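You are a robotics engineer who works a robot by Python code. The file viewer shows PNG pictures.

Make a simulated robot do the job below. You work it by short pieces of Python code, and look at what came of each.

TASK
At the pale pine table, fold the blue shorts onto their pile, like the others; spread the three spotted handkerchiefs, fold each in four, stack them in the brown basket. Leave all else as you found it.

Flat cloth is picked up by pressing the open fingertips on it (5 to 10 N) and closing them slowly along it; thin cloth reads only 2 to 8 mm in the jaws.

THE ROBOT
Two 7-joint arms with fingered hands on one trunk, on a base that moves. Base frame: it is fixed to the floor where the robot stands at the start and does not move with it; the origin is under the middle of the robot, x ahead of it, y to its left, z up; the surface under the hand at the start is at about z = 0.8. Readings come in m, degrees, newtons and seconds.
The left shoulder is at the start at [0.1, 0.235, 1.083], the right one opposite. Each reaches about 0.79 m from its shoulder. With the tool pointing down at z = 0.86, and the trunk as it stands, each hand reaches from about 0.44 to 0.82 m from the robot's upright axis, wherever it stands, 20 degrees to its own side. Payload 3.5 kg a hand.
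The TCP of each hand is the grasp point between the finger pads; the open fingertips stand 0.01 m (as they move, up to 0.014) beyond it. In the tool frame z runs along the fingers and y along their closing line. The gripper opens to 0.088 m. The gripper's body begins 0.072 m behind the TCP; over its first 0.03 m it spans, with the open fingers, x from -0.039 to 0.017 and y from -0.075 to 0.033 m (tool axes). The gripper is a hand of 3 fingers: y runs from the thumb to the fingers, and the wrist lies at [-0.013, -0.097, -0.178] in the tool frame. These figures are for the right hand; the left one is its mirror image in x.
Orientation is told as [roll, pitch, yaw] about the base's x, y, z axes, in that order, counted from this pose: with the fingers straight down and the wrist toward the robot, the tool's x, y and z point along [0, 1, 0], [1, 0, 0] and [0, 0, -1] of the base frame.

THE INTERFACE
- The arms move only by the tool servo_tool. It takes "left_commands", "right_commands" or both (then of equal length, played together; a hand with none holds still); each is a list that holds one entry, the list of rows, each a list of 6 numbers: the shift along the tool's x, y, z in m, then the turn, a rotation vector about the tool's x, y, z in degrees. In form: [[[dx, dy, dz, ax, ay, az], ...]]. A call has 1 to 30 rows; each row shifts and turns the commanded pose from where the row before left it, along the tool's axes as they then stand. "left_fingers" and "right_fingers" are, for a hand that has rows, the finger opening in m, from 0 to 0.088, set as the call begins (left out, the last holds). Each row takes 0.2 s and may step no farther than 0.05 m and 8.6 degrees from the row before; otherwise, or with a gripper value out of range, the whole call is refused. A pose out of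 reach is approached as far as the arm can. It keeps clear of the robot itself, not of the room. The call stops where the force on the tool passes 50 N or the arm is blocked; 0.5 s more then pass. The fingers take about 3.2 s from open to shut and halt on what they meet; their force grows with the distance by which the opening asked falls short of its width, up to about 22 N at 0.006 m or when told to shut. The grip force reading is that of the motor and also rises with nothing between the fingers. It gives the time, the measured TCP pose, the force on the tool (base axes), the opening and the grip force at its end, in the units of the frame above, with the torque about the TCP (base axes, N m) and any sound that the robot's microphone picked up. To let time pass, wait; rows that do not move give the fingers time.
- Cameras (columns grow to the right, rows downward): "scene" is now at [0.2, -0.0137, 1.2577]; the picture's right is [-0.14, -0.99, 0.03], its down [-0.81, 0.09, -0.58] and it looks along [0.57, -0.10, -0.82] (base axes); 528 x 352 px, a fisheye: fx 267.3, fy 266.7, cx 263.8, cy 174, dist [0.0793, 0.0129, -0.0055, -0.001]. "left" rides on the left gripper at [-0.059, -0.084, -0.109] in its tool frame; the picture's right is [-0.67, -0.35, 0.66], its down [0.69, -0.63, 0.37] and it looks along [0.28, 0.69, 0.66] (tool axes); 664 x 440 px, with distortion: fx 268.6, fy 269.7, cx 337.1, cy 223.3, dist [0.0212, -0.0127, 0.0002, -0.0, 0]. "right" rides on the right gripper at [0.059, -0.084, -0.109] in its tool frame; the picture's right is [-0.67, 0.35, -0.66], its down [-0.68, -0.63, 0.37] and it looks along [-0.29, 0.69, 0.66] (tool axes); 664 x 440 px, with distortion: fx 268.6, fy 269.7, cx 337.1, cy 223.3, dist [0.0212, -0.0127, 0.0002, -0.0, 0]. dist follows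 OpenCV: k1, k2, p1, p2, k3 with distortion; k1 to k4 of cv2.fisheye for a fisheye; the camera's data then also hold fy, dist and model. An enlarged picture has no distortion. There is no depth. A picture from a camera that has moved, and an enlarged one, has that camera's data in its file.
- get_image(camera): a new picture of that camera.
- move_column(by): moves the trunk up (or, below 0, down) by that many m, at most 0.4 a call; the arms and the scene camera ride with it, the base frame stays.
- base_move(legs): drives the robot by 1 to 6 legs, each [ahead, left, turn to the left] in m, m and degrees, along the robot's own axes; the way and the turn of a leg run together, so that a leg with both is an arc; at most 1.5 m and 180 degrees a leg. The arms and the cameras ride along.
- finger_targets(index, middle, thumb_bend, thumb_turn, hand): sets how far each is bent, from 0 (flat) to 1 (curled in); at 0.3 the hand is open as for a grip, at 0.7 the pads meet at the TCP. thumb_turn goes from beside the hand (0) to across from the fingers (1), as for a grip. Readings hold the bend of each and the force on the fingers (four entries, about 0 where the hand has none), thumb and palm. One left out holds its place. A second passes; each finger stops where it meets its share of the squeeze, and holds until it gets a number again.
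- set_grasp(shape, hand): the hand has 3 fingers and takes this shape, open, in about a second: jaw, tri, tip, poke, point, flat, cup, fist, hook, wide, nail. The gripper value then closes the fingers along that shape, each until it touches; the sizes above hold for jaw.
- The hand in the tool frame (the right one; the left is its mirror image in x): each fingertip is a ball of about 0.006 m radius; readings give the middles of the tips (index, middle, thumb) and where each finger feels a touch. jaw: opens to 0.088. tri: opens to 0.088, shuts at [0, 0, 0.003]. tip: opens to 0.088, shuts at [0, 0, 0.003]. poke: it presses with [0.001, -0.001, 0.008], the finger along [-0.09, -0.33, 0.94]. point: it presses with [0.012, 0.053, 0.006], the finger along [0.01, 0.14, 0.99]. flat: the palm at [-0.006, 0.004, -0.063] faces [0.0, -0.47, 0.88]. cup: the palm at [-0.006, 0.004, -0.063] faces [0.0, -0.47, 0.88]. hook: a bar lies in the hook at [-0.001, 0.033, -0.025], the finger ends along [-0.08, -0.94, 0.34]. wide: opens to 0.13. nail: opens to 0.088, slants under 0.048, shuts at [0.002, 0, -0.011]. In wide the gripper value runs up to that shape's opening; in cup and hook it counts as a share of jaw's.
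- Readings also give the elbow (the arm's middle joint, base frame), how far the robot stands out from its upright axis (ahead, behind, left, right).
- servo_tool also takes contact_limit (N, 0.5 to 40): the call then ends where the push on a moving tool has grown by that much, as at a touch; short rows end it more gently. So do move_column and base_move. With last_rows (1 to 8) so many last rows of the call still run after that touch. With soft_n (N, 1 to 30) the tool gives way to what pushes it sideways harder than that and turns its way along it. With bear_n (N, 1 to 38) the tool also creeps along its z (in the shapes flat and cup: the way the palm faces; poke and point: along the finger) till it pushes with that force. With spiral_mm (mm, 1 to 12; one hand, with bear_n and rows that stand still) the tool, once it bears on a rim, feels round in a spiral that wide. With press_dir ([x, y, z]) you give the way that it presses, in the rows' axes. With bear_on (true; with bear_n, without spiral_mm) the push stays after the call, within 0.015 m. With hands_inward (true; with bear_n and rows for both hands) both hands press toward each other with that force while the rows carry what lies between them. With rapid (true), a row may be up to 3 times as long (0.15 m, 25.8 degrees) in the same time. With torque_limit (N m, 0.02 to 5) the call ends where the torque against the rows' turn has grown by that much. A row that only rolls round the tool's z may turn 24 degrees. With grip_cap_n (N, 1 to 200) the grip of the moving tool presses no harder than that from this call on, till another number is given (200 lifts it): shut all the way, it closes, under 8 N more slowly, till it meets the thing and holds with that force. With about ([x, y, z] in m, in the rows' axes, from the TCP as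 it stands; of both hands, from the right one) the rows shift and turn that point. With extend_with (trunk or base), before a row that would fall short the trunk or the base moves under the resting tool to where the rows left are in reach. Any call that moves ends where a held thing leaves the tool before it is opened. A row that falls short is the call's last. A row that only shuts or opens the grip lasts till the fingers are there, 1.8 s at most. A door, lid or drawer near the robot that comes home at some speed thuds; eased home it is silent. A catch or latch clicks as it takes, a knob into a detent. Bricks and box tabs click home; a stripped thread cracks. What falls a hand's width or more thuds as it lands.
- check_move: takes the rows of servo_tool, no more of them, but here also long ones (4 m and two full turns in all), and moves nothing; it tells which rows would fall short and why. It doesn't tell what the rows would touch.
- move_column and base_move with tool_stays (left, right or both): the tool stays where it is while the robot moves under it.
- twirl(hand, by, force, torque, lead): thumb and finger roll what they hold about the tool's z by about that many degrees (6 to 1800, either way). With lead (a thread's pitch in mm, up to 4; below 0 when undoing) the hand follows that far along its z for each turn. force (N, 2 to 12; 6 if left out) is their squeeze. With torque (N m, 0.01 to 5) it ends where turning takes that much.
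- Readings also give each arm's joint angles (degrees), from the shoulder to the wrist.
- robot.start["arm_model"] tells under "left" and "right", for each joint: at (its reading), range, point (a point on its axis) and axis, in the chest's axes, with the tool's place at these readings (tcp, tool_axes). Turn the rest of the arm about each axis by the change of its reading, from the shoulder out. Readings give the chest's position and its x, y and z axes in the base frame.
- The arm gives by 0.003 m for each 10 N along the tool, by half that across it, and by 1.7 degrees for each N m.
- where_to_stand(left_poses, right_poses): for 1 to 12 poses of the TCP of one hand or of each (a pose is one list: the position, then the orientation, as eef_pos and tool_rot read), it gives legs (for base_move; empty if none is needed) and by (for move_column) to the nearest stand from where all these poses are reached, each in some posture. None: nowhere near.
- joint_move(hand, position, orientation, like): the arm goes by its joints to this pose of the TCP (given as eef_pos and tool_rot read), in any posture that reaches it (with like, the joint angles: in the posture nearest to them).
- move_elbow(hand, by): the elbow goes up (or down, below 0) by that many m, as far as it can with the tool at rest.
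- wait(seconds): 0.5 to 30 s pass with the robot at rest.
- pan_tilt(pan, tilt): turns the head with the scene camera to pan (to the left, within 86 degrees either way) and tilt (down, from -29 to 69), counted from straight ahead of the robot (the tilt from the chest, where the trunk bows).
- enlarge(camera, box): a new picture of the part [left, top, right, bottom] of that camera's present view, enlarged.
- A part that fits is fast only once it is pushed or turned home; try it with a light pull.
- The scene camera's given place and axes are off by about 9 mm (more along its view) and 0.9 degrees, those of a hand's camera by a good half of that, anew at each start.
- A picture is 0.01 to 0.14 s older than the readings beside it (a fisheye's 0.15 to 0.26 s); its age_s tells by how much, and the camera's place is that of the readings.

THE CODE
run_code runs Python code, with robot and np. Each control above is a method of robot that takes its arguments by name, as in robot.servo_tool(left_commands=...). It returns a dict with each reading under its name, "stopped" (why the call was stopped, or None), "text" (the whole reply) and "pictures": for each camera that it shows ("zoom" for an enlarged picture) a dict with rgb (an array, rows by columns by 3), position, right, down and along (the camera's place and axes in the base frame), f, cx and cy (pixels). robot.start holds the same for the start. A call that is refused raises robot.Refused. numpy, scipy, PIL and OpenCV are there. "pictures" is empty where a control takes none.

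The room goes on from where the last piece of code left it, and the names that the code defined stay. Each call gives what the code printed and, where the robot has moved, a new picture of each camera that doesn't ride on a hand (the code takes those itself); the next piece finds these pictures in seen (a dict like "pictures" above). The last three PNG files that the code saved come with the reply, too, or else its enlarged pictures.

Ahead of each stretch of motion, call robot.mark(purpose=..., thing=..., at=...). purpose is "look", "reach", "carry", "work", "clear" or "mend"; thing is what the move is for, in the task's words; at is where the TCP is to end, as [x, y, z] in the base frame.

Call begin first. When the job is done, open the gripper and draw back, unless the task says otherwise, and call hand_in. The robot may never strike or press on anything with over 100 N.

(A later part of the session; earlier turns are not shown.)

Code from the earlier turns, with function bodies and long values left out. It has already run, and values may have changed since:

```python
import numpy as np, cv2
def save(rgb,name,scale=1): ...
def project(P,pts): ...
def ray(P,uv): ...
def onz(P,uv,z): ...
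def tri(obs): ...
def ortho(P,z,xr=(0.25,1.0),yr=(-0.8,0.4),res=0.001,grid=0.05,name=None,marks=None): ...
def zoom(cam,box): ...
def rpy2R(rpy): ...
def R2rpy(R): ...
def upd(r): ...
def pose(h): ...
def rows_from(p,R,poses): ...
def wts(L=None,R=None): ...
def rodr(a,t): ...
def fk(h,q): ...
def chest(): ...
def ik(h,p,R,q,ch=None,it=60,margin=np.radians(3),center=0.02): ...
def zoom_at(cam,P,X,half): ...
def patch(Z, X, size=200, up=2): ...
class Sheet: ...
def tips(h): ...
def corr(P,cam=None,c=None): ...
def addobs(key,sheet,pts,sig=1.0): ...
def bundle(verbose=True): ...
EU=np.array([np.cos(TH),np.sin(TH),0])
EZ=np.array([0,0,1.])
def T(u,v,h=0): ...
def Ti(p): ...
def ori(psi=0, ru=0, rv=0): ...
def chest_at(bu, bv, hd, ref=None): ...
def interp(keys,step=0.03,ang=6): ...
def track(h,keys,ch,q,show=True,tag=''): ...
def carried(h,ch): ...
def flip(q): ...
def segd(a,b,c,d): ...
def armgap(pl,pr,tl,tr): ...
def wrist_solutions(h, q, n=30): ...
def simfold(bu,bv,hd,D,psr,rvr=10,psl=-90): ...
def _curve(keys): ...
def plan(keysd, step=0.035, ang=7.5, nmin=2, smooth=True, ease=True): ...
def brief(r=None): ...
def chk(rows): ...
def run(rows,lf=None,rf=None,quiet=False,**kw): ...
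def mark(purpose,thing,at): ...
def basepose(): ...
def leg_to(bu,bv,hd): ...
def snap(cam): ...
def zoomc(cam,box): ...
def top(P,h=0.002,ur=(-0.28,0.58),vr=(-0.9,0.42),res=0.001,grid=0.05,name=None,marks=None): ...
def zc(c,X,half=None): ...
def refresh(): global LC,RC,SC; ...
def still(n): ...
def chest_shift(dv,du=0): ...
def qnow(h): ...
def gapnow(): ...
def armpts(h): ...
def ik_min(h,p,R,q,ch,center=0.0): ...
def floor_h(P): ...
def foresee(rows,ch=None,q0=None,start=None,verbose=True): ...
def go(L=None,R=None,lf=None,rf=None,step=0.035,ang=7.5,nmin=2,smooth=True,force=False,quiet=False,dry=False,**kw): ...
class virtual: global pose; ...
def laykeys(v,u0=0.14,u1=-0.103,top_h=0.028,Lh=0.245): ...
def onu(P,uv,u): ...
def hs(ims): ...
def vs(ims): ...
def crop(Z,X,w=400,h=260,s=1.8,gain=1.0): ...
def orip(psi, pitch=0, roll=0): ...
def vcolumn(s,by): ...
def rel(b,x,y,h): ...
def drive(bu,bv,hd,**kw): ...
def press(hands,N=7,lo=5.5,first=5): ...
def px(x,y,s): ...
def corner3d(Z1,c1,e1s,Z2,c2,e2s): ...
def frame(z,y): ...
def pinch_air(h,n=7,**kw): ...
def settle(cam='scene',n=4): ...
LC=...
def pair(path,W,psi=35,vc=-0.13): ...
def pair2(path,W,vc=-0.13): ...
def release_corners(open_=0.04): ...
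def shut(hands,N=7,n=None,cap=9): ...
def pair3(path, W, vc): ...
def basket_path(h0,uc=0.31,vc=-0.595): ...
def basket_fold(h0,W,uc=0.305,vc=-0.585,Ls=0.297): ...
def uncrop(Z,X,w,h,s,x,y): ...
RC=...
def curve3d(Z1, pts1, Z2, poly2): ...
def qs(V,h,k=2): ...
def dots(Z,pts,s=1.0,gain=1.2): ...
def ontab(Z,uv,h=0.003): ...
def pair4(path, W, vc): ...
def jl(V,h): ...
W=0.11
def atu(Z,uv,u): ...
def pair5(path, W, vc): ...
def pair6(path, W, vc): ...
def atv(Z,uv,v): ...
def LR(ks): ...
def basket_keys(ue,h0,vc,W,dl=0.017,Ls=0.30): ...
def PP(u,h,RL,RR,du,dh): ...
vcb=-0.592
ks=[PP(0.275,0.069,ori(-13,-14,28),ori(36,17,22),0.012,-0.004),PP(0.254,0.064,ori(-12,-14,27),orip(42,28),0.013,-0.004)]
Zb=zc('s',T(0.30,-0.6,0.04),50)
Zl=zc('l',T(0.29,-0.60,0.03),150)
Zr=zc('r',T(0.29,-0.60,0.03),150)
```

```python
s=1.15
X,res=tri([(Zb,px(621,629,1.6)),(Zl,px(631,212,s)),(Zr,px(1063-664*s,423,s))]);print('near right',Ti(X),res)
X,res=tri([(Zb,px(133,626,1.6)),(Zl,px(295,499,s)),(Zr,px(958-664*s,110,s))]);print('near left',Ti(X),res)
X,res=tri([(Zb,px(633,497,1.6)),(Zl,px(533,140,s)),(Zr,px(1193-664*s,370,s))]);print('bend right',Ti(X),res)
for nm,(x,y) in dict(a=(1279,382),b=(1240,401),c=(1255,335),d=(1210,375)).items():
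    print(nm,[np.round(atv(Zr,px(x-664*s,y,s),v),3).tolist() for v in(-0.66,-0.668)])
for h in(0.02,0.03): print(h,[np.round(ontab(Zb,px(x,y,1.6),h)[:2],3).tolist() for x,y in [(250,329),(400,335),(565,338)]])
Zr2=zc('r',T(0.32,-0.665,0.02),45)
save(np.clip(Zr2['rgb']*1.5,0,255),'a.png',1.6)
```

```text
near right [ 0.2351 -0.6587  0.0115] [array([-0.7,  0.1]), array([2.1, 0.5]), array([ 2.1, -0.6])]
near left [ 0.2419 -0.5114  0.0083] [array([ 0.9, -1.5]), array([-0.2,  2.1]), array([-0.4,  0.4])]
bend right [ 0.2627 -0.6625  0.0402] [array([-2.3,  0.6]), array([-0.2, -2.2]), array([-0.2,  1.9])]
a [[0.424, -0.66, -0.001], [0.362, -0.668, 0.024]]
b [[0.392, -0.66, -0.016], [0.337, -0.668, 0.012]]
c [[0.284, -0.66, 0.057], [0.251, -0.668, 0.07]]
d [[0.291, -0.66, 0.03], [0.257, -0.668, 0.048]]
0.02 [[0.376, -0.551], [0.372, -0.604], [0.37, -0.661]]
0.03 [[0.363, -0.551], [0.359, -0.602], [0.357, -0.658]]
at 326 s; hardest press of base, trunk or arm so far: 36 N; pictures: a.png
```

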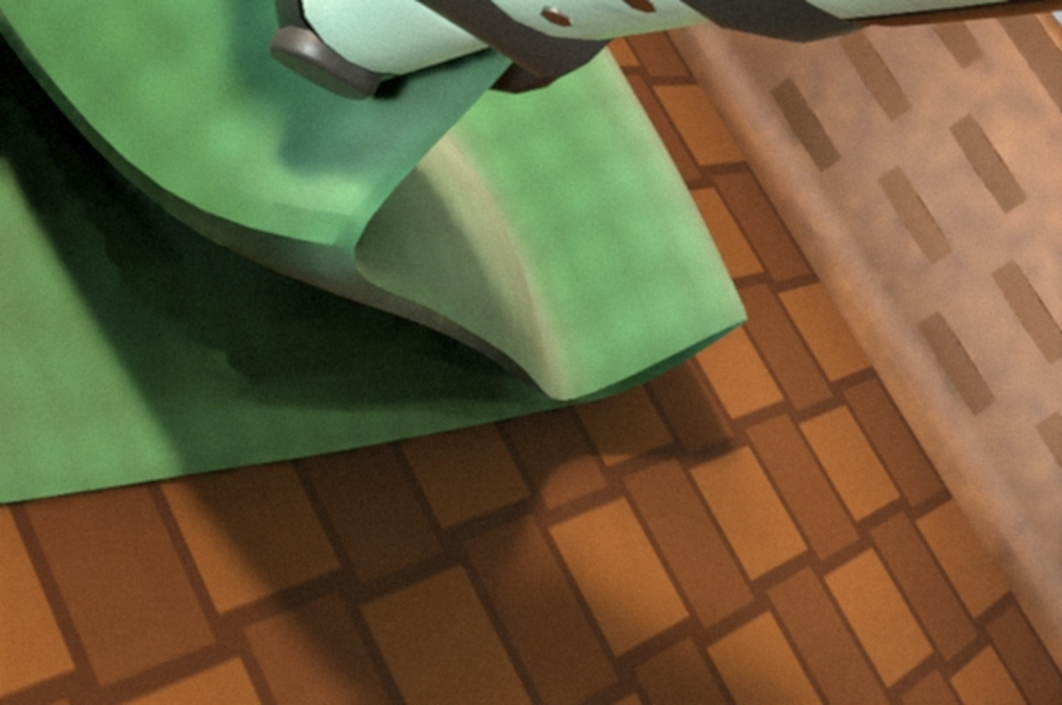

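```python
vcb=-0.595
def rev_keys(ue,h0,dl=0.017,Ls=0.30,rvL=24,rvR=18):
    k=h0+Ls-0.305
    hang=[PP(ue+0.017,0.322+k,ori(-10,-28,36),ori(8,42,33),0.003,-dl)]
    inn=[PP(ue+0.004,0.304+k,ori(-10,-28,34),ori(8,42,31),0.003,-dl),PP(ue-0.034,0.29+k,ori(-9,-28,29),ori(7,42,27),0.002,-dl),PP(ue-0.071,0.266+k,ori(-8,-28,24),ori(6,42,22),0.002,-dl),
         PP(ue-0.114,0.231+k,ori(-7,-28,19),ori(4,42,17),0.002,-dl),PP(ue-0.146,0.203+k,ori(-6,-27,15),ori(2,42,13),0.001,-dl),PP(ue-0.16,0.175+k,ori(-6,-26,13),ori(0,42,11),0.0,-dl),PP(ue-0.158,0.152+k,ori(-6,-25,12),ori(-2,42,10),0,-dl)]
    fwd=[PP(ue-0.12,0.135+k,ori(-8,-22,14),ori(-5,41,11),-0.005,-dl*0.85),PP(ue-0.07,0.103+k,ori(-11,-18,19),ori(-8,39,14),-0.01,-dl*0.55),PP(ue-0.034,h0+0.058,ori(-14,-14,rvL),ori(-10,36,rvR),-dl*0.85,-dl*0.3)]
    return hang,inn,fwd
upr=[PP(0.28,0.16,ori(-11,-20,28),ori(28,26,26),0.008,-0.012),PP(0.34,0.28,ori(-10,-26,33),ori(14,38,31),0.004,-0.016)]
for ue_,a,b in[(0.368,24,18),(0.368,18,12)]:
    hang,inn,fwd=rev_keys(ue_,0.005,rvL=a,rvR=b)
    V=virtual()
    for ks in(upr+hang,inn,fwd): print(V.go(**LR(ks)),jl(V,'left'),jl(V,'right'))
```

```text
foresee {'left': {'arm': 0.114, 'cam': 0.071, 'err': np.float64(0.009), 'q': [113, 13, -62, 11, 84, -22, 28], 'elb': [-0.07, -0.37, 0.34]}, 'right': {'arm': 0.105, 'cam': 0.051, 'err': np.float64(0.0), 'q': [113, 33, -121, 22, 27, 24, 130], 'elb': [-0.06, -0.78, 0.34]}} gap 0.075
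True {'len': 81, 'mx': 28, 'j4': 11, 'j6': (-52, -21), 'err': 0.009} {'len': 60, 'mx': 12, 'j4': 21, 'j6': (0, 24), 'err': 0.0}
foresee {'left': {'arm': 0.221, 'cam': 0.191, 'err': np.float64(0.006), 'q': [98, 42, -76, 86, 62, -55, 101], 'elb': [-0.07, -0.2, 0.3]}, 'right': {'arm': 0.238, 'cam': 0.183, 'err': np.float64(0.0), 'q': [112, 64, -113, 92, 37, -9, 131], 'elb': [-0.12, -0.92, 0.37]}} gap 0.075
True {'len': 86, 'mx': 28, 'j4': 11, 'j6': (-56, -22), 'err': 0.006} {'len': 70, 'mx': 15, 'j4': 26, 'j6': (-8, 22), 'err': 0.0}
foresee {'left': {'arm': 0.105, 'cam': 0.06, 'err': np.float64(0.0), 'q': [95, 16, -84, 33, 53, -23, 68], 'elb': [-0.06, -0.33, 0.24]}, 'right': {'arm': 0.098, 'cam': 0.092, 'err': np.float64(0.0), 'q': [102, 40, -116, 55, 39, -4, 131], 'elb': [-0.07, -0.83, 0.3]}} gap 0.054
True {'len': 49, 'mx': 13, 'j4': 33, 'j6': (-53, -23), 'err': 0.0} {'len': 34, 'mx': 8, 'j4': 54, 'j6': (-7, -2), 'err': 0.0}
foresee {'left': {'arm': 0.114, 'cam': 0.071, 'err': np.float64(0.009), 'q': [113, 13, -62, 11, 84, -22, 28], 'elb': [-0.07, -0.37, 0.34]}, 'right': {'arm': 0.105, 'cam': 0.051, 'err': np.float64(0.0), 'q': [113, 33, -121, 22, 27, 24, 130], 'elb': [-0.06, -0.78, 0.34]}} gap 0.075
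True {'len': 81, 'mx': 28, 'j4': 11, 'j6': (-52, -21), 'err': 0.009} {'len': 60, 'mx': 12, 'j4': 21, 'j6': (0, 24), 'err': 0.0}
foresee {'left': {'arm': 0.221, 'cam': 0.191, 'err': np.float64(0.006), 'q': [98, 42, -76, 86, 62, -55, 101], 'elb': [-0.07, -0.2, 0.3]}, 'right': {'arm': 0.238, 'cam': 0.183, 'err': np.float64(0.0), 'q': [112, 64, -113, 92, 37, -9, 131], 'elb': [-0.12, -0.92, 0.37]}} gap 0.075
True {'len': 86, 'mx': 28, 'j4': 11, 'j6': (-56, -22), 'err': 0.006} {'len': 70, 'mx': 15, 'j4': 26, 'j6': (-8, 22), 'err': 0.0}
foresee {'left': {'arm': 0.121, 'cam': 0.073, 'err': np.float64(0.0), 'q': [97, 11, -78, 20, 82, -26, 36], 'elb': [-0.07, -0.36, 0.24]}, 'right': {'arm': 0.112, 'cam': 0.102, 'err': np.float64(0.0), 'q': [110, 32, -141, 48, 45, 12, 141], 'elb': [-0.06, -0.79, 0.32]}} gap 0.058
True {'len': 71, 'mx': 21, 'j4': 19, 'j6': (-53, -26), 'err': 0.0} {'len': 42, 'mx': 12, 'j4': 48, 'j6': (-7, 11), 'err': 0.0}
at 326 s; hardest press of base, trunk or arm so far: 36 N; pictures: none, as the robot has not moved
```

```python
hang,inn,fwd=rev_keys(0.364,0.005,rvL=20,rvR=12)
hang=[PP(0.378,0.322,ori(-10,-28,46),ori(10,40,38),0.003,-0.017)]
inn[0]=PP(0.366,0.304,ori(-10,-28,42),ori(9,41,35),0.003,-0.017);inn[1]=PP(0.33,0.29,ori(-9,-28,33),ori(7,42,28),0.002,-0.017)
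upr=[PP(0.28,0.16,ori(-11,-20,30),ori(28,26,27),0.008,-0.012),PP(0.34,0.28,ori(-10,-26,40),ori(14,37,34),0.004,-0.016)]
mark('mend','green handkerchief',hang[-1][0][0])
go(**LR(upr+hang),step=0.025,quiet=True)
refresh();Z0=zc('s',T(0.38,-0.6,0.13),80)
go(**LR(inn[:-1]),step=0.014)
refresh()
Zb=zc('s',T(0.27,-0.6,0.07),65)
save(np.clip(hs([Z0['rgb'],Zb['rgb']])*1.4,0,255),'a.png',1.4)
save(np.clip(hs([LC['rgb'],RC['rgb']])*1.3,0,255),'b.png',1.15)
```

```text
l uvh [ 0.2019 -0.5377  0.1744] rpy [-25.2 -15.5  -2.4] F [0.9, -1.6, 1.7] open 0.0 grip 9.0 ff [0.1, 0.0, 0.0, 0.0, 0.0, 0.0] q [ 94  43 -67  91  62 -62 101]
r uvh [ 0.2044 -0.6489  0.1586] rpy [ 42.6 -10.1  -4.1] F [0.0, 2.6, 0.0] open 0.0 grip 9.0 ff [0.0, 0.0, 0.0, 0.0, 0.0, 0.0] q [ 113   67 -110   96   42  -11  125]
t 336.0 base [0.0653, -0.5213, -7.4] chest [0.1059, -0.5283, 1.0781]
   left joints allow a turn about the tool's z of : [30.0, -100.0]
   right joints allow a turn about the tool's z of : [30.0, -110.0]
   hardest press of base, trunk or arm so far : 36 N
   stops so far : 2
at 336 s; hardest press of base, trunk or arm so far: 36 N; pictures: scene, a.png, b.png
```

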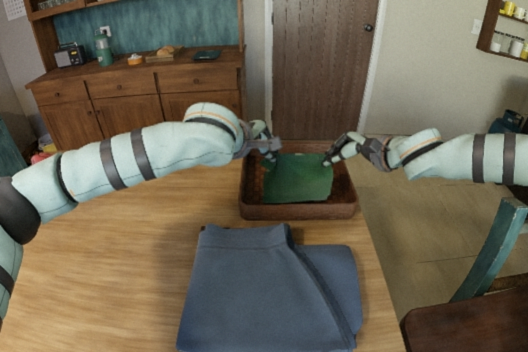

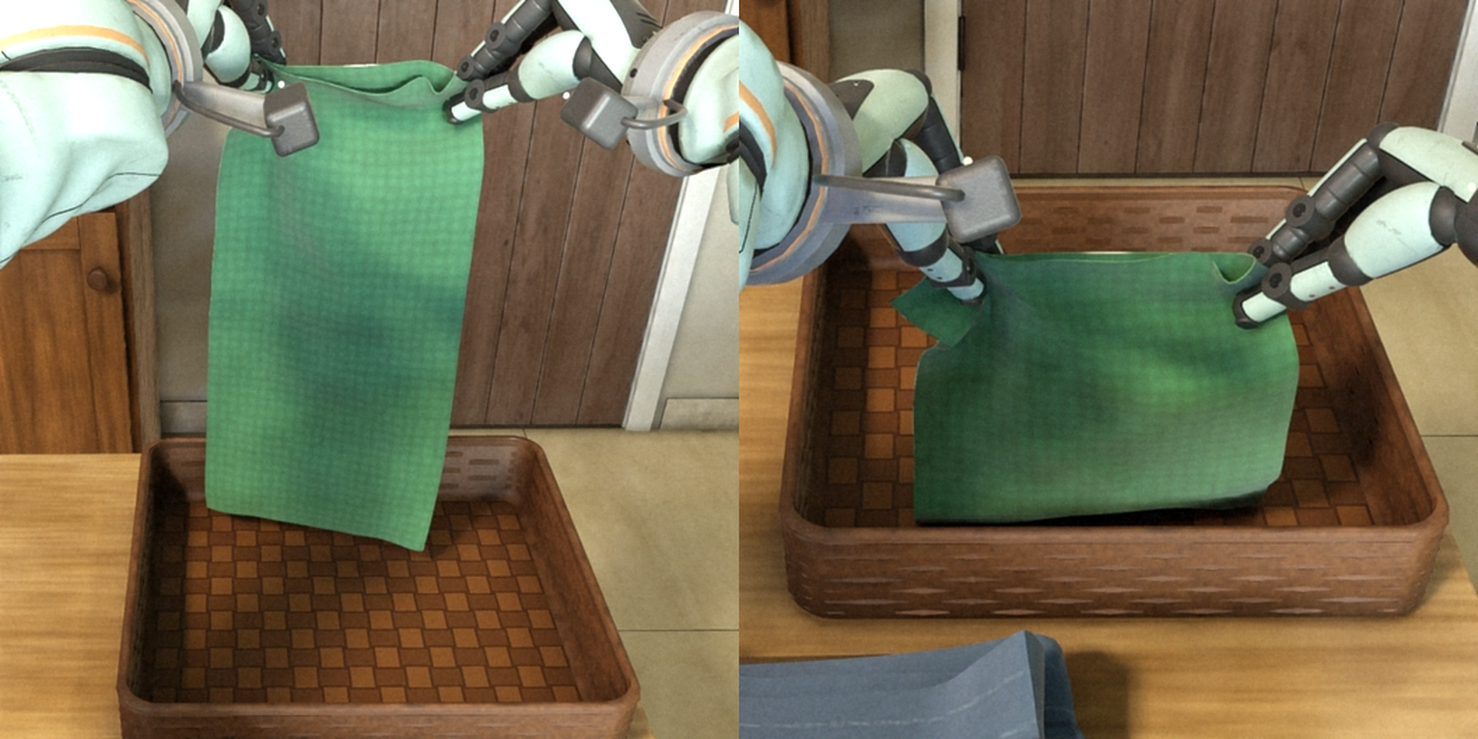

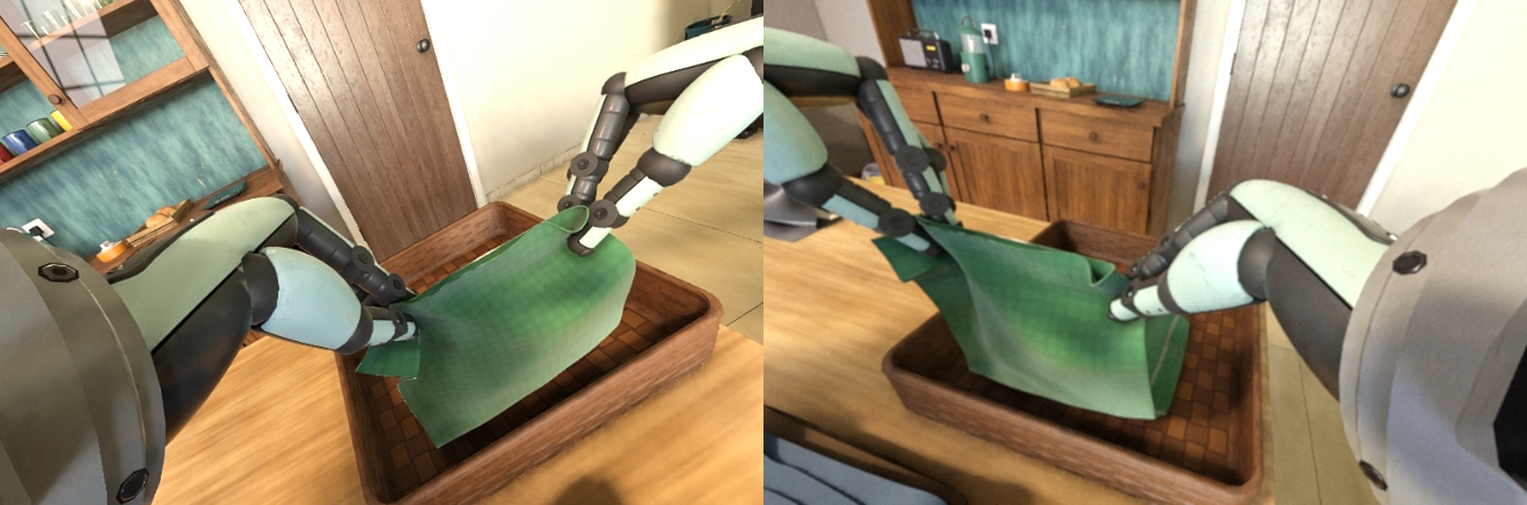

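```python
s=1.15;o=528*1.4
X1,res=tri([(Zb,px(915-o,519,1.4)),(LC,px(437,447,s)),(RC,px(970-664*s,372,s))]);print('hinge left',Ti(X1),res,np.linalg.norm(X1-pose('left')[0]))
X2,res=tri([(Zb,px(1272-o,487,1.4)),(LC,px(621,322,s)),(RC,px(1152-664*s,418,s))]);print('hinge right',Ti(X2),res,np.linalg.norm(X2-pose('right')[0]))
Zr=zc('r',T(0.28,-0.67,0.02),70);save(np.clip(Zr['rgb']*1.5,0,255),'a.png',1.6)
print([np.round(ontab(RC,px(x-664*s,y,s),0.012),3).tolist() for x,y in [(1188,317),(1170,412)]])
```

```text
hinge left [ 0.2094 -0.5177  0.0362] [array([ 0.1, -2.2]), array([-0.6,  0.9]), array([0.4, 1.3])] 0.13979030059589262
hinge right [ 0.1987 -0.668   0.069 ] [array([ 4., -8.]), array([-2.9,  4.2]), array([0.1, 4.6])] 0.09175869893245432
[[0.362, -0.672, 0.012], [0.244, -0.677, 0.012]]
at 336 s; hardest press of base, trunk or arm so far: 36 N; pictures: a.png
```

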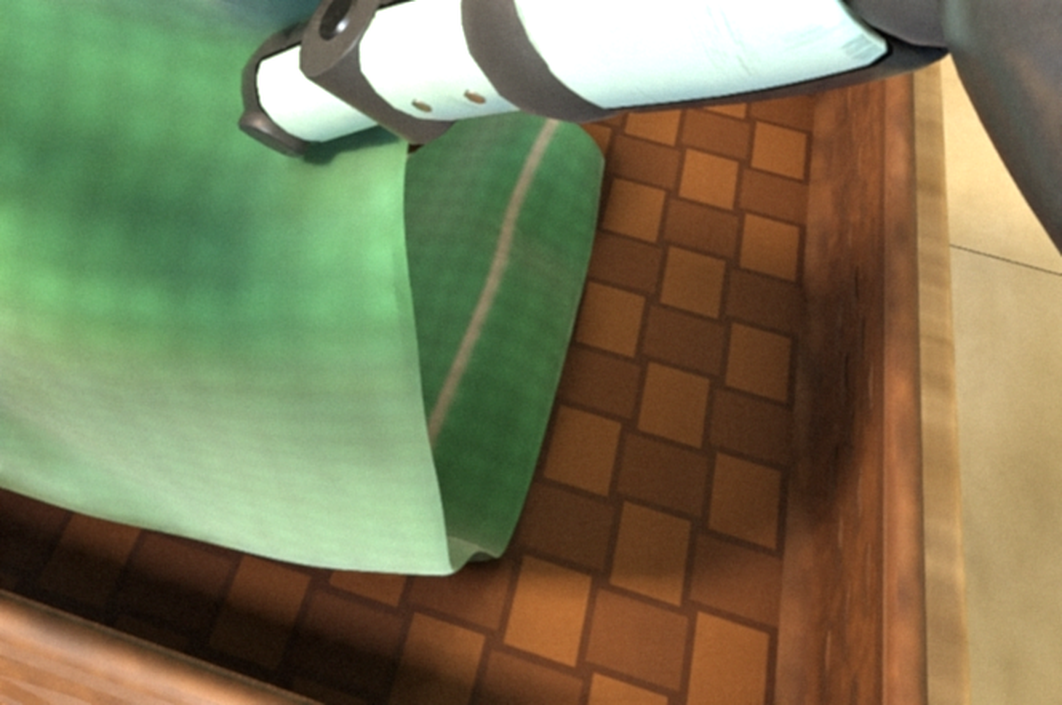

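```python
Zs=zc('s',T(0.21,-0.66,0.06),30);Zl=zc('l',T(0.21,-0.66,0.06),50)
save(np.clip(hs([Zs['rgb'],Zl['rgb']])*1.6,0,255),'a.png',1.25)
print(Ti(RC['position']))
for o_ in curve3d(Zr,[px(x,y,1.6) for x,y in [(405,200),(415,330),(435,460),(450,572),(475,560),(500,555)]],Zb,[px(x-o,y,1.4) for x,y in [(1290,320),(1298,370),(1290,420),(1283,470),(1272,487),(1262,503),(1250,510)]]): print(o_)
```

```text
[ 0.0917 -0.6787  0.2613]
(array([ 0.1899, -0.6584,  0.1537]), 0.2)
(array([ 0.1859, -0.662 ,  0.1392]), 0.4)
(array([ 0.1909, -0.6656,  0.1103]), 0.2)
(array([ 0.1975, -0.6692,  0.0765]), 0.3)
(array([ 0.2047, -0.6718,  0.069 ]), 0.3)
(array([ 0.2169, -0.6747,  0.0517]), 0.1)
at 336 s; hardest press of base, trunk or arm so far: 36 N; pictures: a.png
```

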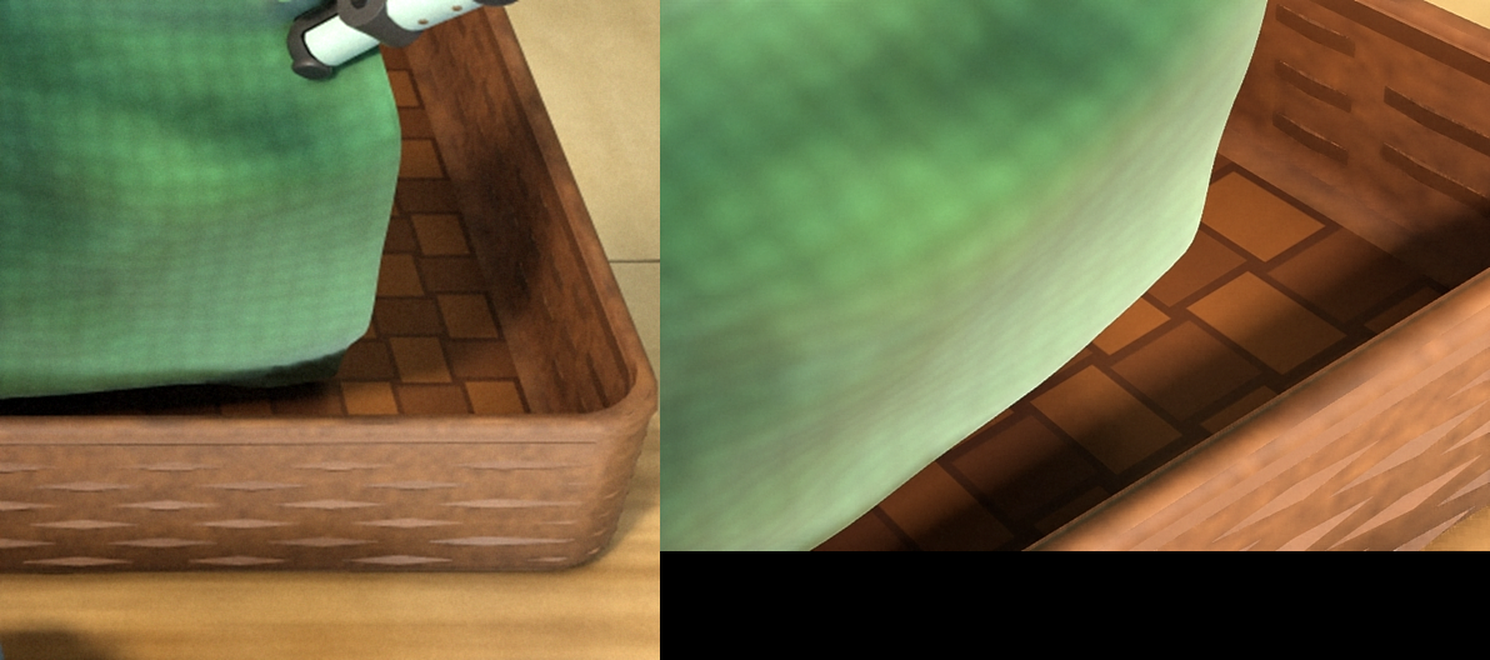

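```python
ks=[PP(0.209,0.152,ori(-6,-25,12),ori(-2,42,10),0.001,-0.024),PP(0.25,0.142,ori(-8,-22,13),ori(-5,41,10),-0.005,-0.022),PP(0.295,0.116,ori(-11,-18,16),ori(-8,39,11),-0.012,-0.015),PP(0.324,0.084,ori(-13,-15,19),ori(-10,37,12),-0.015,-0.009),PP(0.336,0.06,ori(-14,-14,20),ori(-10,36,12),-0.016,-0.004)]
mark('work','green handkerchief',ks[-1][0][0])
go(**LR(ks),step=0.014)
refresh()
Zb=zc('s',T(0.30,-0.6,0.04),50)
save(np.clip(Zb['rgb']*1.4,0,255),'a.png',1.6)
Zl=zc('l',T(0.31,-0.59,0.02),170);Zr=zc('r',T(0.31,-0.60,0.02),170)
save(np.clip(hs([Zl['rgb'],Zr['rgb']])*1.3,0,255),'b.png',1.15)
```

```text
l uvh [ 0.339  -0.542   0.0588] rpy [ -9.4 -22.5 -12.3] F [0.3, 1.2, 0.9] open 0.0 grip 9.0 ff [0.0, 0.0, 0.0, 0.0, 0.1, 0.0] q [ 94  11 -71  22  69 -26  40]
r uvh [ 0.3197 -0.6494  0.0556] rpy [ 38.   -5.3 -11.4] F [0.4, 0.7, 1.0] open 0.0 grip 9.4 ff [0.0, 0.0, 0.1, 0.0, 0.0, 0.0] q [ 110   34 -139   50   48   10  137]
t 341.0 base [0.0653, -0.5213, -7.4] chest [0.1065, -0.5285, 1.0783]
   left joints allow a turn about the tool's z of : [0.0, 0.0]
   right joints allow a turn about the tool's z of : [0.0, -30.0]
   hardest press of base, trunk or arm so far : 36 N
   stops so far : 2
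at 341 s; hardest press of base, trunk or arm so far: 36 N; pictures: scene, a.png, b.png
```

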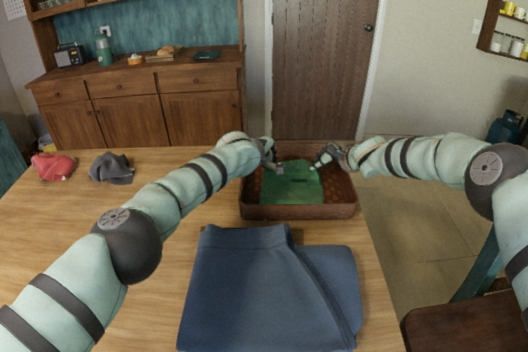

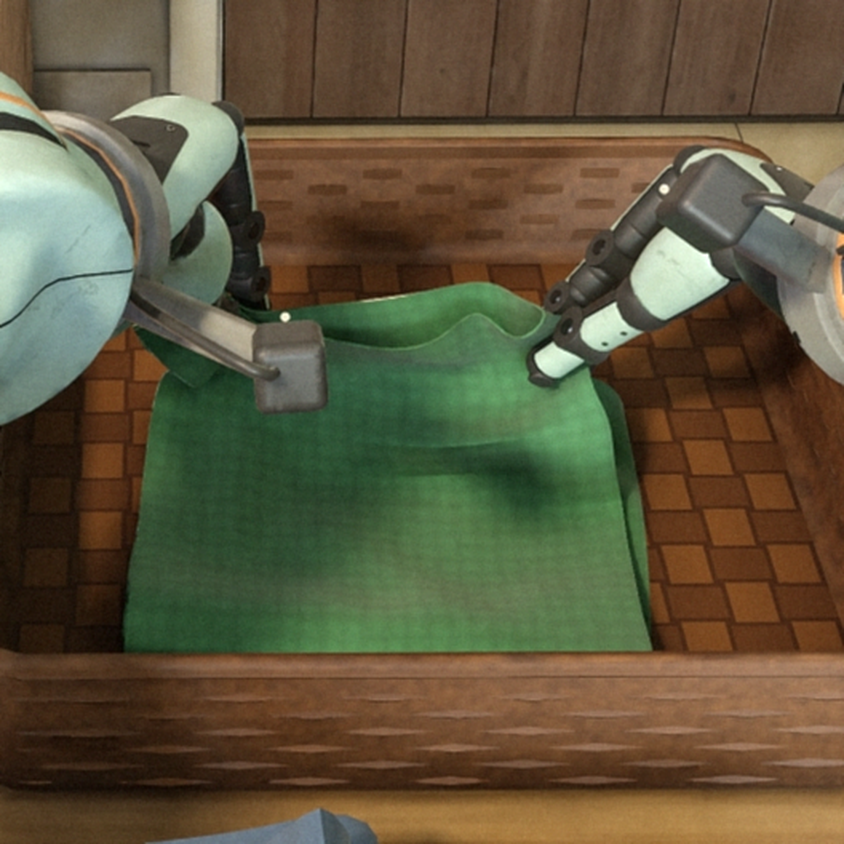

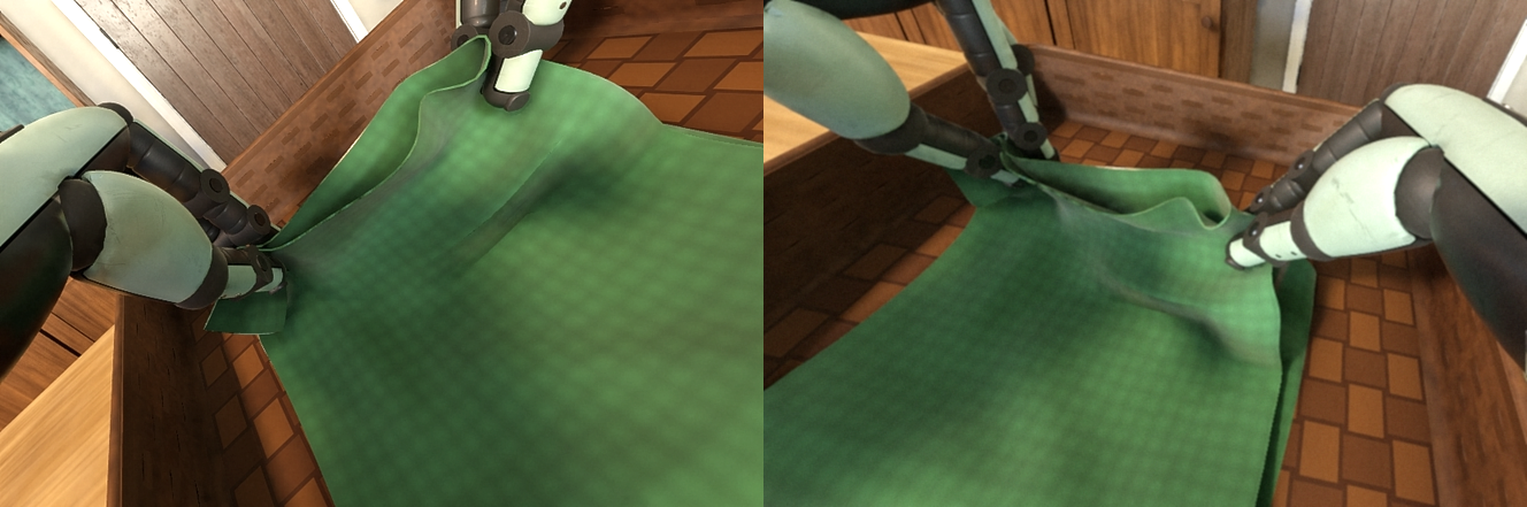

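```python
X,res=tri([(Zb,px(621,400,1.6)),(Zr,px(1314-664*s,272,s))]);print(Ti(X),res)
print([np.round(ontab(Zr,px(x-664*s,y,s),0.012),3).tolist() for x,y in [(1314,272),(1300,258),(1290,420),(1275,505)]])
print([np.round(ontab(Zb,px(x,y,1.6),0.015),3).tolist() for x,y in [(621,400),(605,380),(650,600),(125,640),(140,500)]])
Zr2=zc('r',T(0.34,-0.665,0.02),45);save(np.clip(Zr2['rgb']*1.5,0,255),'a.png',1.6)
k=PP(0.337,0.046,ori(-14,-14,22),ori(-10,34,12),-0.008,-0.002)
go(**LR([k]),dry=True)
```

```text
[ 0.3439 -0.6762  0.0147] [array([-1.2, -0.6]), array([1. , 0.9])]
[[0.347, -0.676, 0.012], [0.354, -0.668, 0.012], [0.277, -0.673, 0.012], [0.251, -0.671, 0.012]]
[[0.343, -0.677, 0.015], [0.354, -0.673, 0.015], [0.245, -0.669, 0.015], [0.229, -0.509, 0.015], [0.293, -0.513, 0.015]]
foresee {'left': {'arm': 0.094, 'cam': 0.047, 'err': np.float64(0.0), 'q': [93, 9, -73, 19, 65, -21, 43], 'elb': [-0.07, -0.36, 0.22]}, 'right': {'arm': 0.101, 'cam': 0.088, 'err': np.float64(0.0), 'q': [107, 28, -144, 41, 38, 14, 149], 'elb': [-0.06, -0.77, 0.3]}} gap 0.059
2 rows: every row is in reach
at 341 s; hardest press of base, trunk or arm so far: 36 N; pictures: scene, a.png
```

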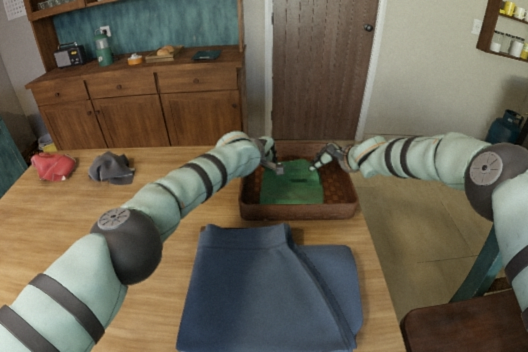

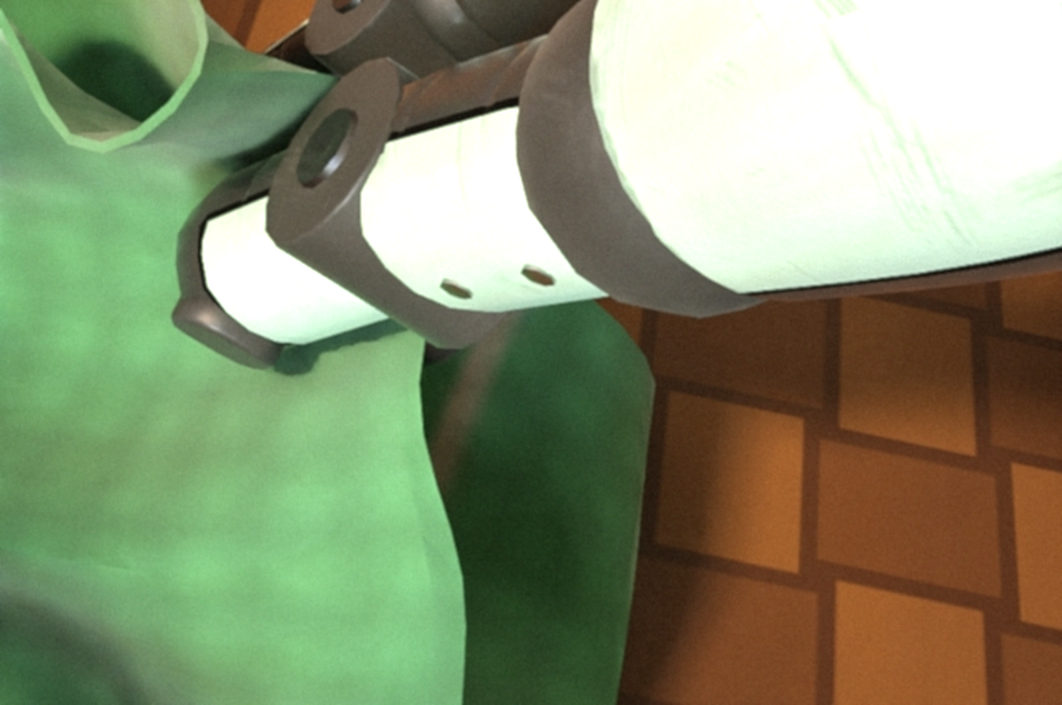

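```python
k=((T(0.337,-0.541,0.046),ori(-14,-14,22)),(T(0.330,-0.655,0.044),ori(-10,34,13)))
go(**LR([k]),quiet=True,nmin=3)
mark('clear','green handkerchief',T(0.30,-0.51,0.15))
k=((T(0.338,-0.538,0.053),ori(-14,-14,23)),(T(0.337,-0.658,0.05),ori(-10,34,14)))
go(**LR([k]),lf=0.034,rf=0.034,nmin=6,quiet=True)
ks=[((T(0.338,-0.527,0.085),ori(-14,-14,24)),(T(0.338,-0.675,0.08),ori(-8,32,15))),((T(0.29,-0.50,0.15),ori(-14,-10,15)),(T(0.29,-0.70,0.15),ori(5,20,10)))]
go(**LR(ks),step=0.02)
refresh()
Zb=zc('s',T(0.30,-0.6,0.02),46)
save(np.clip(Zb['rgb']*1.4,0,255),'a.png',1.6)
Zl=zc('l',T(0.29,-0.59,0.02),120);Zr=zc('r',T(0.29,-0.60,0.02),120)
save(np.clip(hs([Zl['rgb'],Zr['rgb']])*1.3,0,255),'b.png',1.15)
```

```text
l uvh [ 0.287  -0.4995  0.1503] rpy [ -6.2 -17.1 -13. ] F [2.4, -0.1, -0.4] open 0.0336 grip 0.0 ff [0.1, 0.0, 0.1, 0.0, 0.0, 0.0] q [ 99  36 -74  64  69 -53  67]
r uvh [ 0.29   -0.6991  0.1506] rpy [ 19.1 -11.4   3.1] F [0.1, 1.0, 0.0] open 0.0344 grip 0.0 ff [0.0, 0.1, 0.1, 0.0, 0.1, 0.0] q [ 128   43 -148   66   18   13  146]
t 346.7 base [0.0653, -0.5213, -7.4] chest [0.1066, -0.5282, 1.0777]
   left joints allow a turn about the tool's z of : [50.0, -60.0]
   right joints allow a turn about the tool's z of : [0.0, -50.0]
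   hardest press of base, trunk or arm so far : 36 N
   stops so far : 2
at 347 s; hardest press of base, trunk or arm so far: 36 N; pictures: scene, a.png, b.png
```

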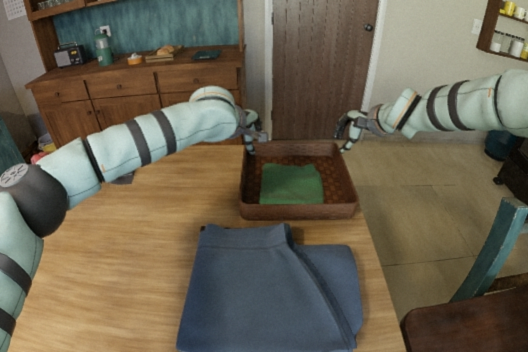

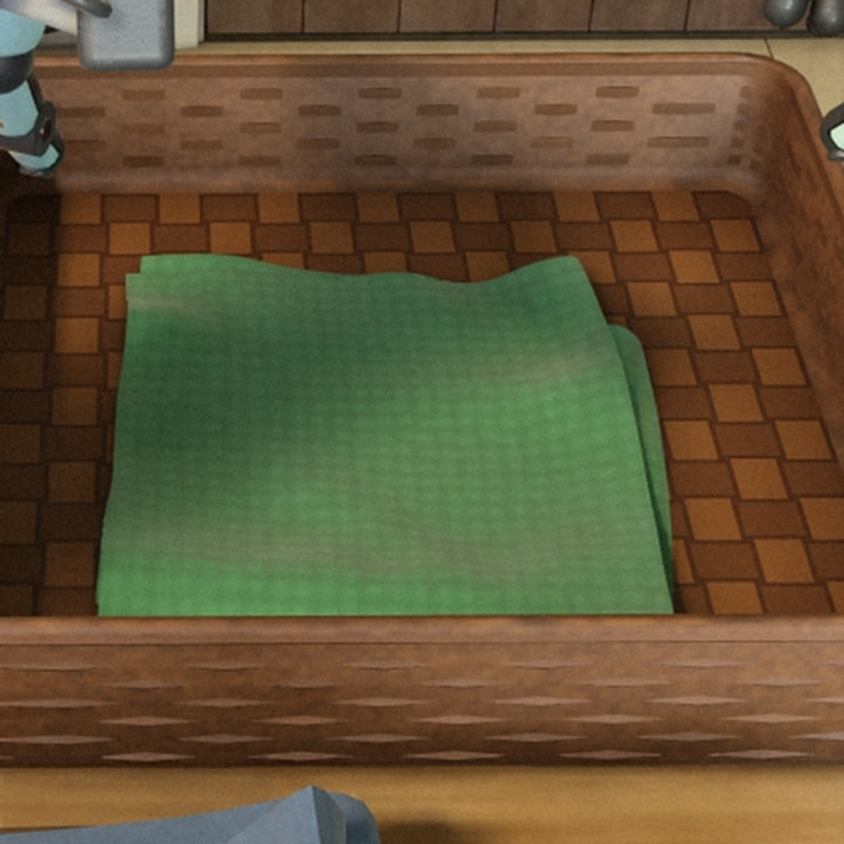

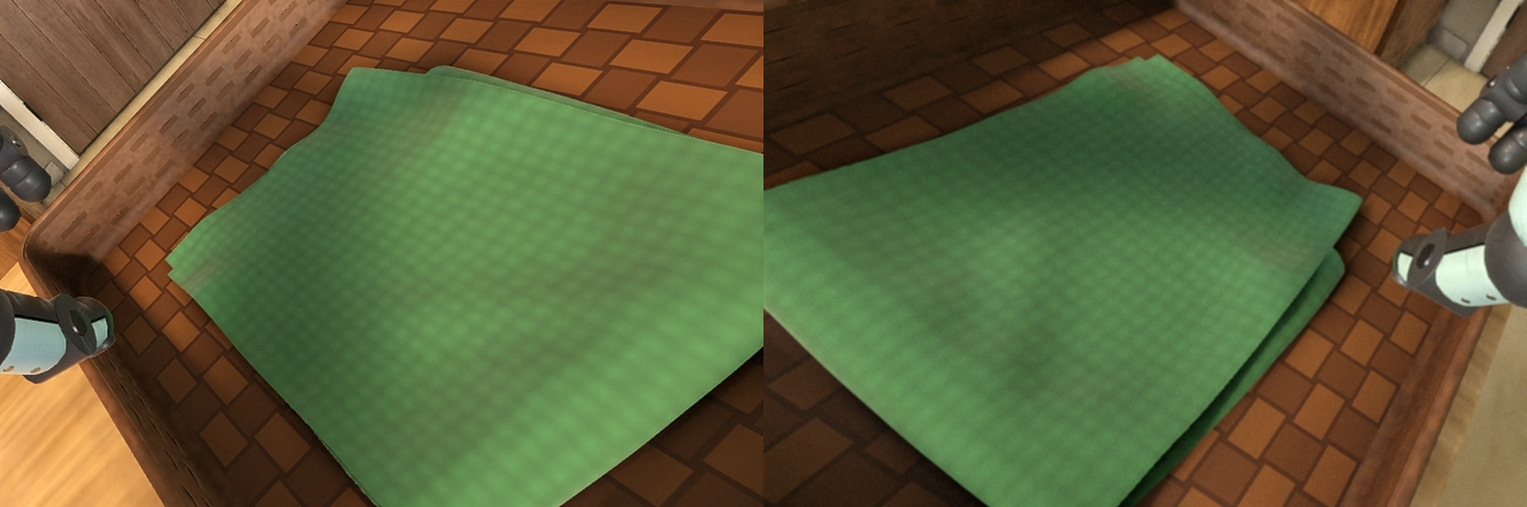

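```python
s=1.15
for nm,a,b,c in [('far left',(142,256),(167,262),(1160,55)),('far right',(578,257),(351,68),(1363,200))]:
    X,res=tri([(Zb,px(*a,1.6)),(Zl,px(*b,s)),(Zr,px(c[0]-664*s,c[1],s))]);print(nm,Ti(X),res)
X,res=tri([(Zb,px(127,274,1.6)),(Zl,px(167,277,s)),(Zr,px(1138-664*s,57,s))]);print('far left 2',Ti(X),res)
save(np.clip(hs([LC['rgb'],RC['rgb']])*1.3,0,255),'b.png',1.15)
for o_ in curve3d(Zl,[px(x,y,s) for x,y in [(565,503),(660,432),(760,350)]],Zr,[px(x-664*s,y,s) for x,y in [(764,305),(870,410),(980,505)]]): print('near',o_)
for o_ in curve3d(Zl,[px(x,y,s) for x,y in [(480,80),(600,112),(700,137),(760,152)]],Zb,[px(x,y,1.6) for x,y in [(578,257),(610,335),(640,440),(660,550),(673,612)]]): print('right',o_)
for o_ in curve3d(Zr,[px(x-664*s,y,s) for x,y in [(1050,92),(950,130),(860,168),(770,190)]],Zb,[px(x,y,1.6) for x,y in [(127,274),(123,380),(112,480),(98,600)]]): print('left',o_)
```

```text
far left [ 0.3951 -0.5214  0.0094] [array([0.5, 0.5]), array([-2.3, -1.4]), array([-1.3,  1.8])]
far right [ 0.3837 -0.6623  0.0173] [array([-0.9, -0.7]), array([0.7, 0.2]), array([0.4, 0.3])]
far left 2 [ 0.3864 -0.516   0.0091] [array([-0.5, -0.3]), array([-0.6, -0.8]), array([-0.6,  1. ])]
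near (array([ 0.2237, -0.5493, -0.0024]), 0.5)
near (array([ 0.2187, -0.5809,  0.0022]), 0.6)
near (array([ 0.2155, -0.6146,  0.0038]), 0.3)
right (array([ 0.3155, -0.6632,  0.0294]), 0.3)
right (array([ 0.2781, -0.6661,  0.0211]), 0.4)
right (array([ 0.2514, -0.6647,  0.0216]), 0.6)
right (array([ 0.238 , -0.6638,  0.0221]), 0.6)
left (array([ 0.337 , -0.5151,  0.0136]), 0.3)
left (array([ 0.296 , -0.513 ,  0.0159]), 0.3)
left (array([ 0.2672, -0.5113,  0.0152]), 0.7)
left (array([ 0.2449, -0.5103,  0.0227]), 0.3)
at 347 s; hardest press of base, trunk or arm so far: 36 N; pictures: b.png
```

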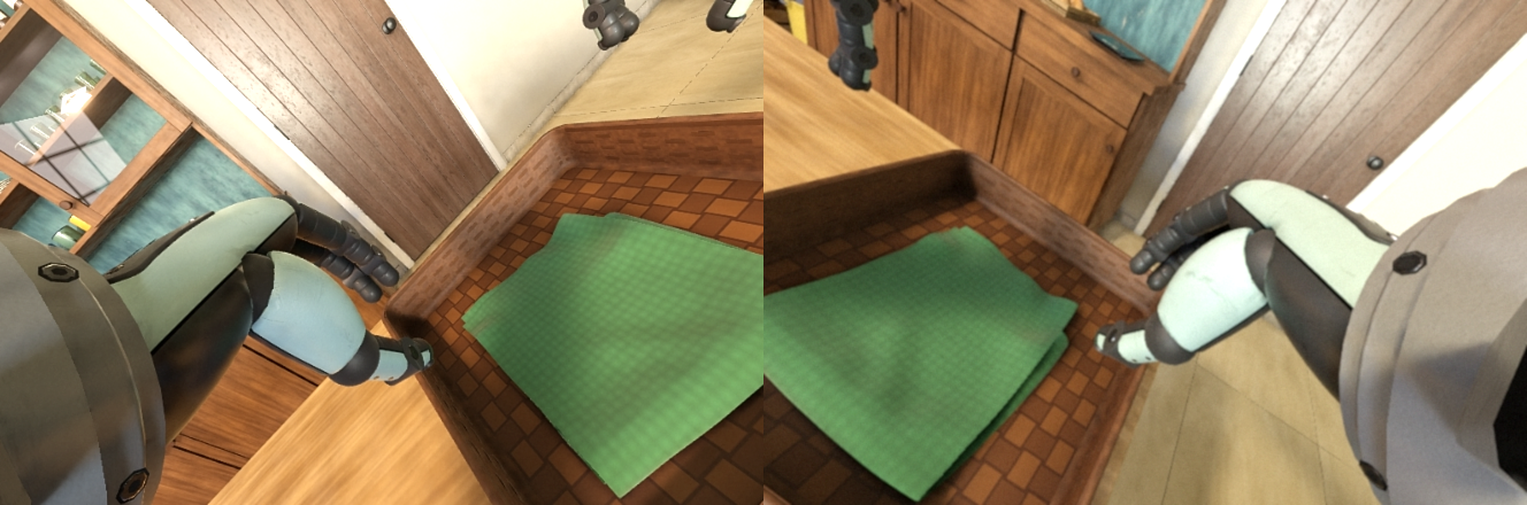

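```python
GREEN=dict(u=(0.222,0.39),v=(-0.667,-0.512),h=0.02)
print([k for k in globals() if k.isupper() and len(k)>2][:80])
print(project(SC,T(0.385,-0.035,0.02)),project(SC,T(0.4,0.23,0.02)))
for b in[(-0.465,-0.345,0),(-0.468,-0.33,-5),(-0.472,-0.30,-10),(-0.475,-0.25,-15)]:
    for tgt,hd,pt in[(T(0.335,-0.115,0.014),0,10),(T(0.335,-0.115,0.014),0,25)]:
        V=virtual();V.base(*b)
        ok=V.go(L=[(tgt+0.08*EZ-0.04*EU,orip(hd,pt)),(tgt,orip(hd,pt))],verbose=False);print(b,pt,ok,jl(V,'left'))
```

```text
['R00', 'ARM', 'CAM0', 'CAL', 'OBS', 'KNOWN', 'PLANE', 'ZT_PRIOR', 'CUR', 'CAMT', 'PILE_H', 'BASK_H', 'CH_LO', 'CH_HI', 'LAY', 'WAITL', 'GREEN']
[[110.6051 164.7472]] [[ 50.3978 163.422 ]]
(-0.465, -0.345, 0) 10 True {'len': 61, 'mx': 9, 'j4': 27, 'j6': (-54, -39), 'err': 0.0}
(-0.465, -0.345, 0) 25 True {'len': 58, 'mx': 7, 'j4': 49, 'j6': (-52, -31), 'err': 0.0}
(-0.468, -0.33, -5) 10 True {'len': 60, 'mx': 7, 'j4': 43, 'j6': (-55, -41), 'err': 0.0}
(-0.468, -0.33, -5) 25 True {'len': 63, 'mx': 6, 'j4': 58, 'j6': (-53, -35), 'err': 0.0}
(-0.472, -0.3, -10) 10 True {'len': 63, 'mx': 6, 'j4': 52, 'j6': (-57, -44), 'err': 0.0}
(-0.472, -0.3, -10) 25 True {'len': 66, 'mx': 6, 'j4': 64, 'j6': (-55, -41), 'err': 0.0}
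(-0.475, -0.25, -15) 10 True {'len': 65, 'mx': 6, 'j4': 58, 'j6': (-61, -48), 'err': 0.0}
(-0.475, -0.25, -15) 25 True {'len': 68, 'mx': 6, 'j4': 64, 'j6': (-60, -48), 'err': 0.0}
at 347 s; hardest press of base, trunk or arm so far: 36 N; pictures: none, as the robot has not moved
```

```python
mark('reach','gray handkerchief',T(0.335,-0.115,0.014))
drive(-0.473,-0.29,-10);brief()
refresh()
Zs=zc('s',T(0.38,-0.04,0.02),44);save(np.clip(Zs['rgb']*1.8,0,255),'a.png',1.7)
save(np.clip(hs([LC['rgb'],RC['rgb']])*1.3,0,255),'b.png',1.15)
```

```text
base (array([-0.4778, -0.2911]), np.float64(-10.15)) stopped: None []
l uvh [ 0.2657 -0.401   0.1503] rpy [ -6.2 -17.1 -22.7] F [0.1, 2.3, 0.4] open 0.0336 grip 0.0 ff [0.0, 0.1, 0.1, 0.0, 0.0, 0.1] q [ 99  36 -74  64  69 -53  67]
r uvh [ 0.2346 -0.5987  0.1505] rpy [ 19.1 -11.5  -6.8] F [0.1, 0.9, 0.7] open 0.0344 grip 0.1 ff [0.0, 0.0, 0.1, 0.0, 0.1, 0.0] q [ 128   43 -148   66   18   13  146]
t 349.0 base [0.0743, -0.2961, -17.3] chest [0.1194, -0.3104, 1.0777]
at 349 s; hardest press of base, trunk or arm so far: 36 N; pictures: scene, a.png, b.png
```

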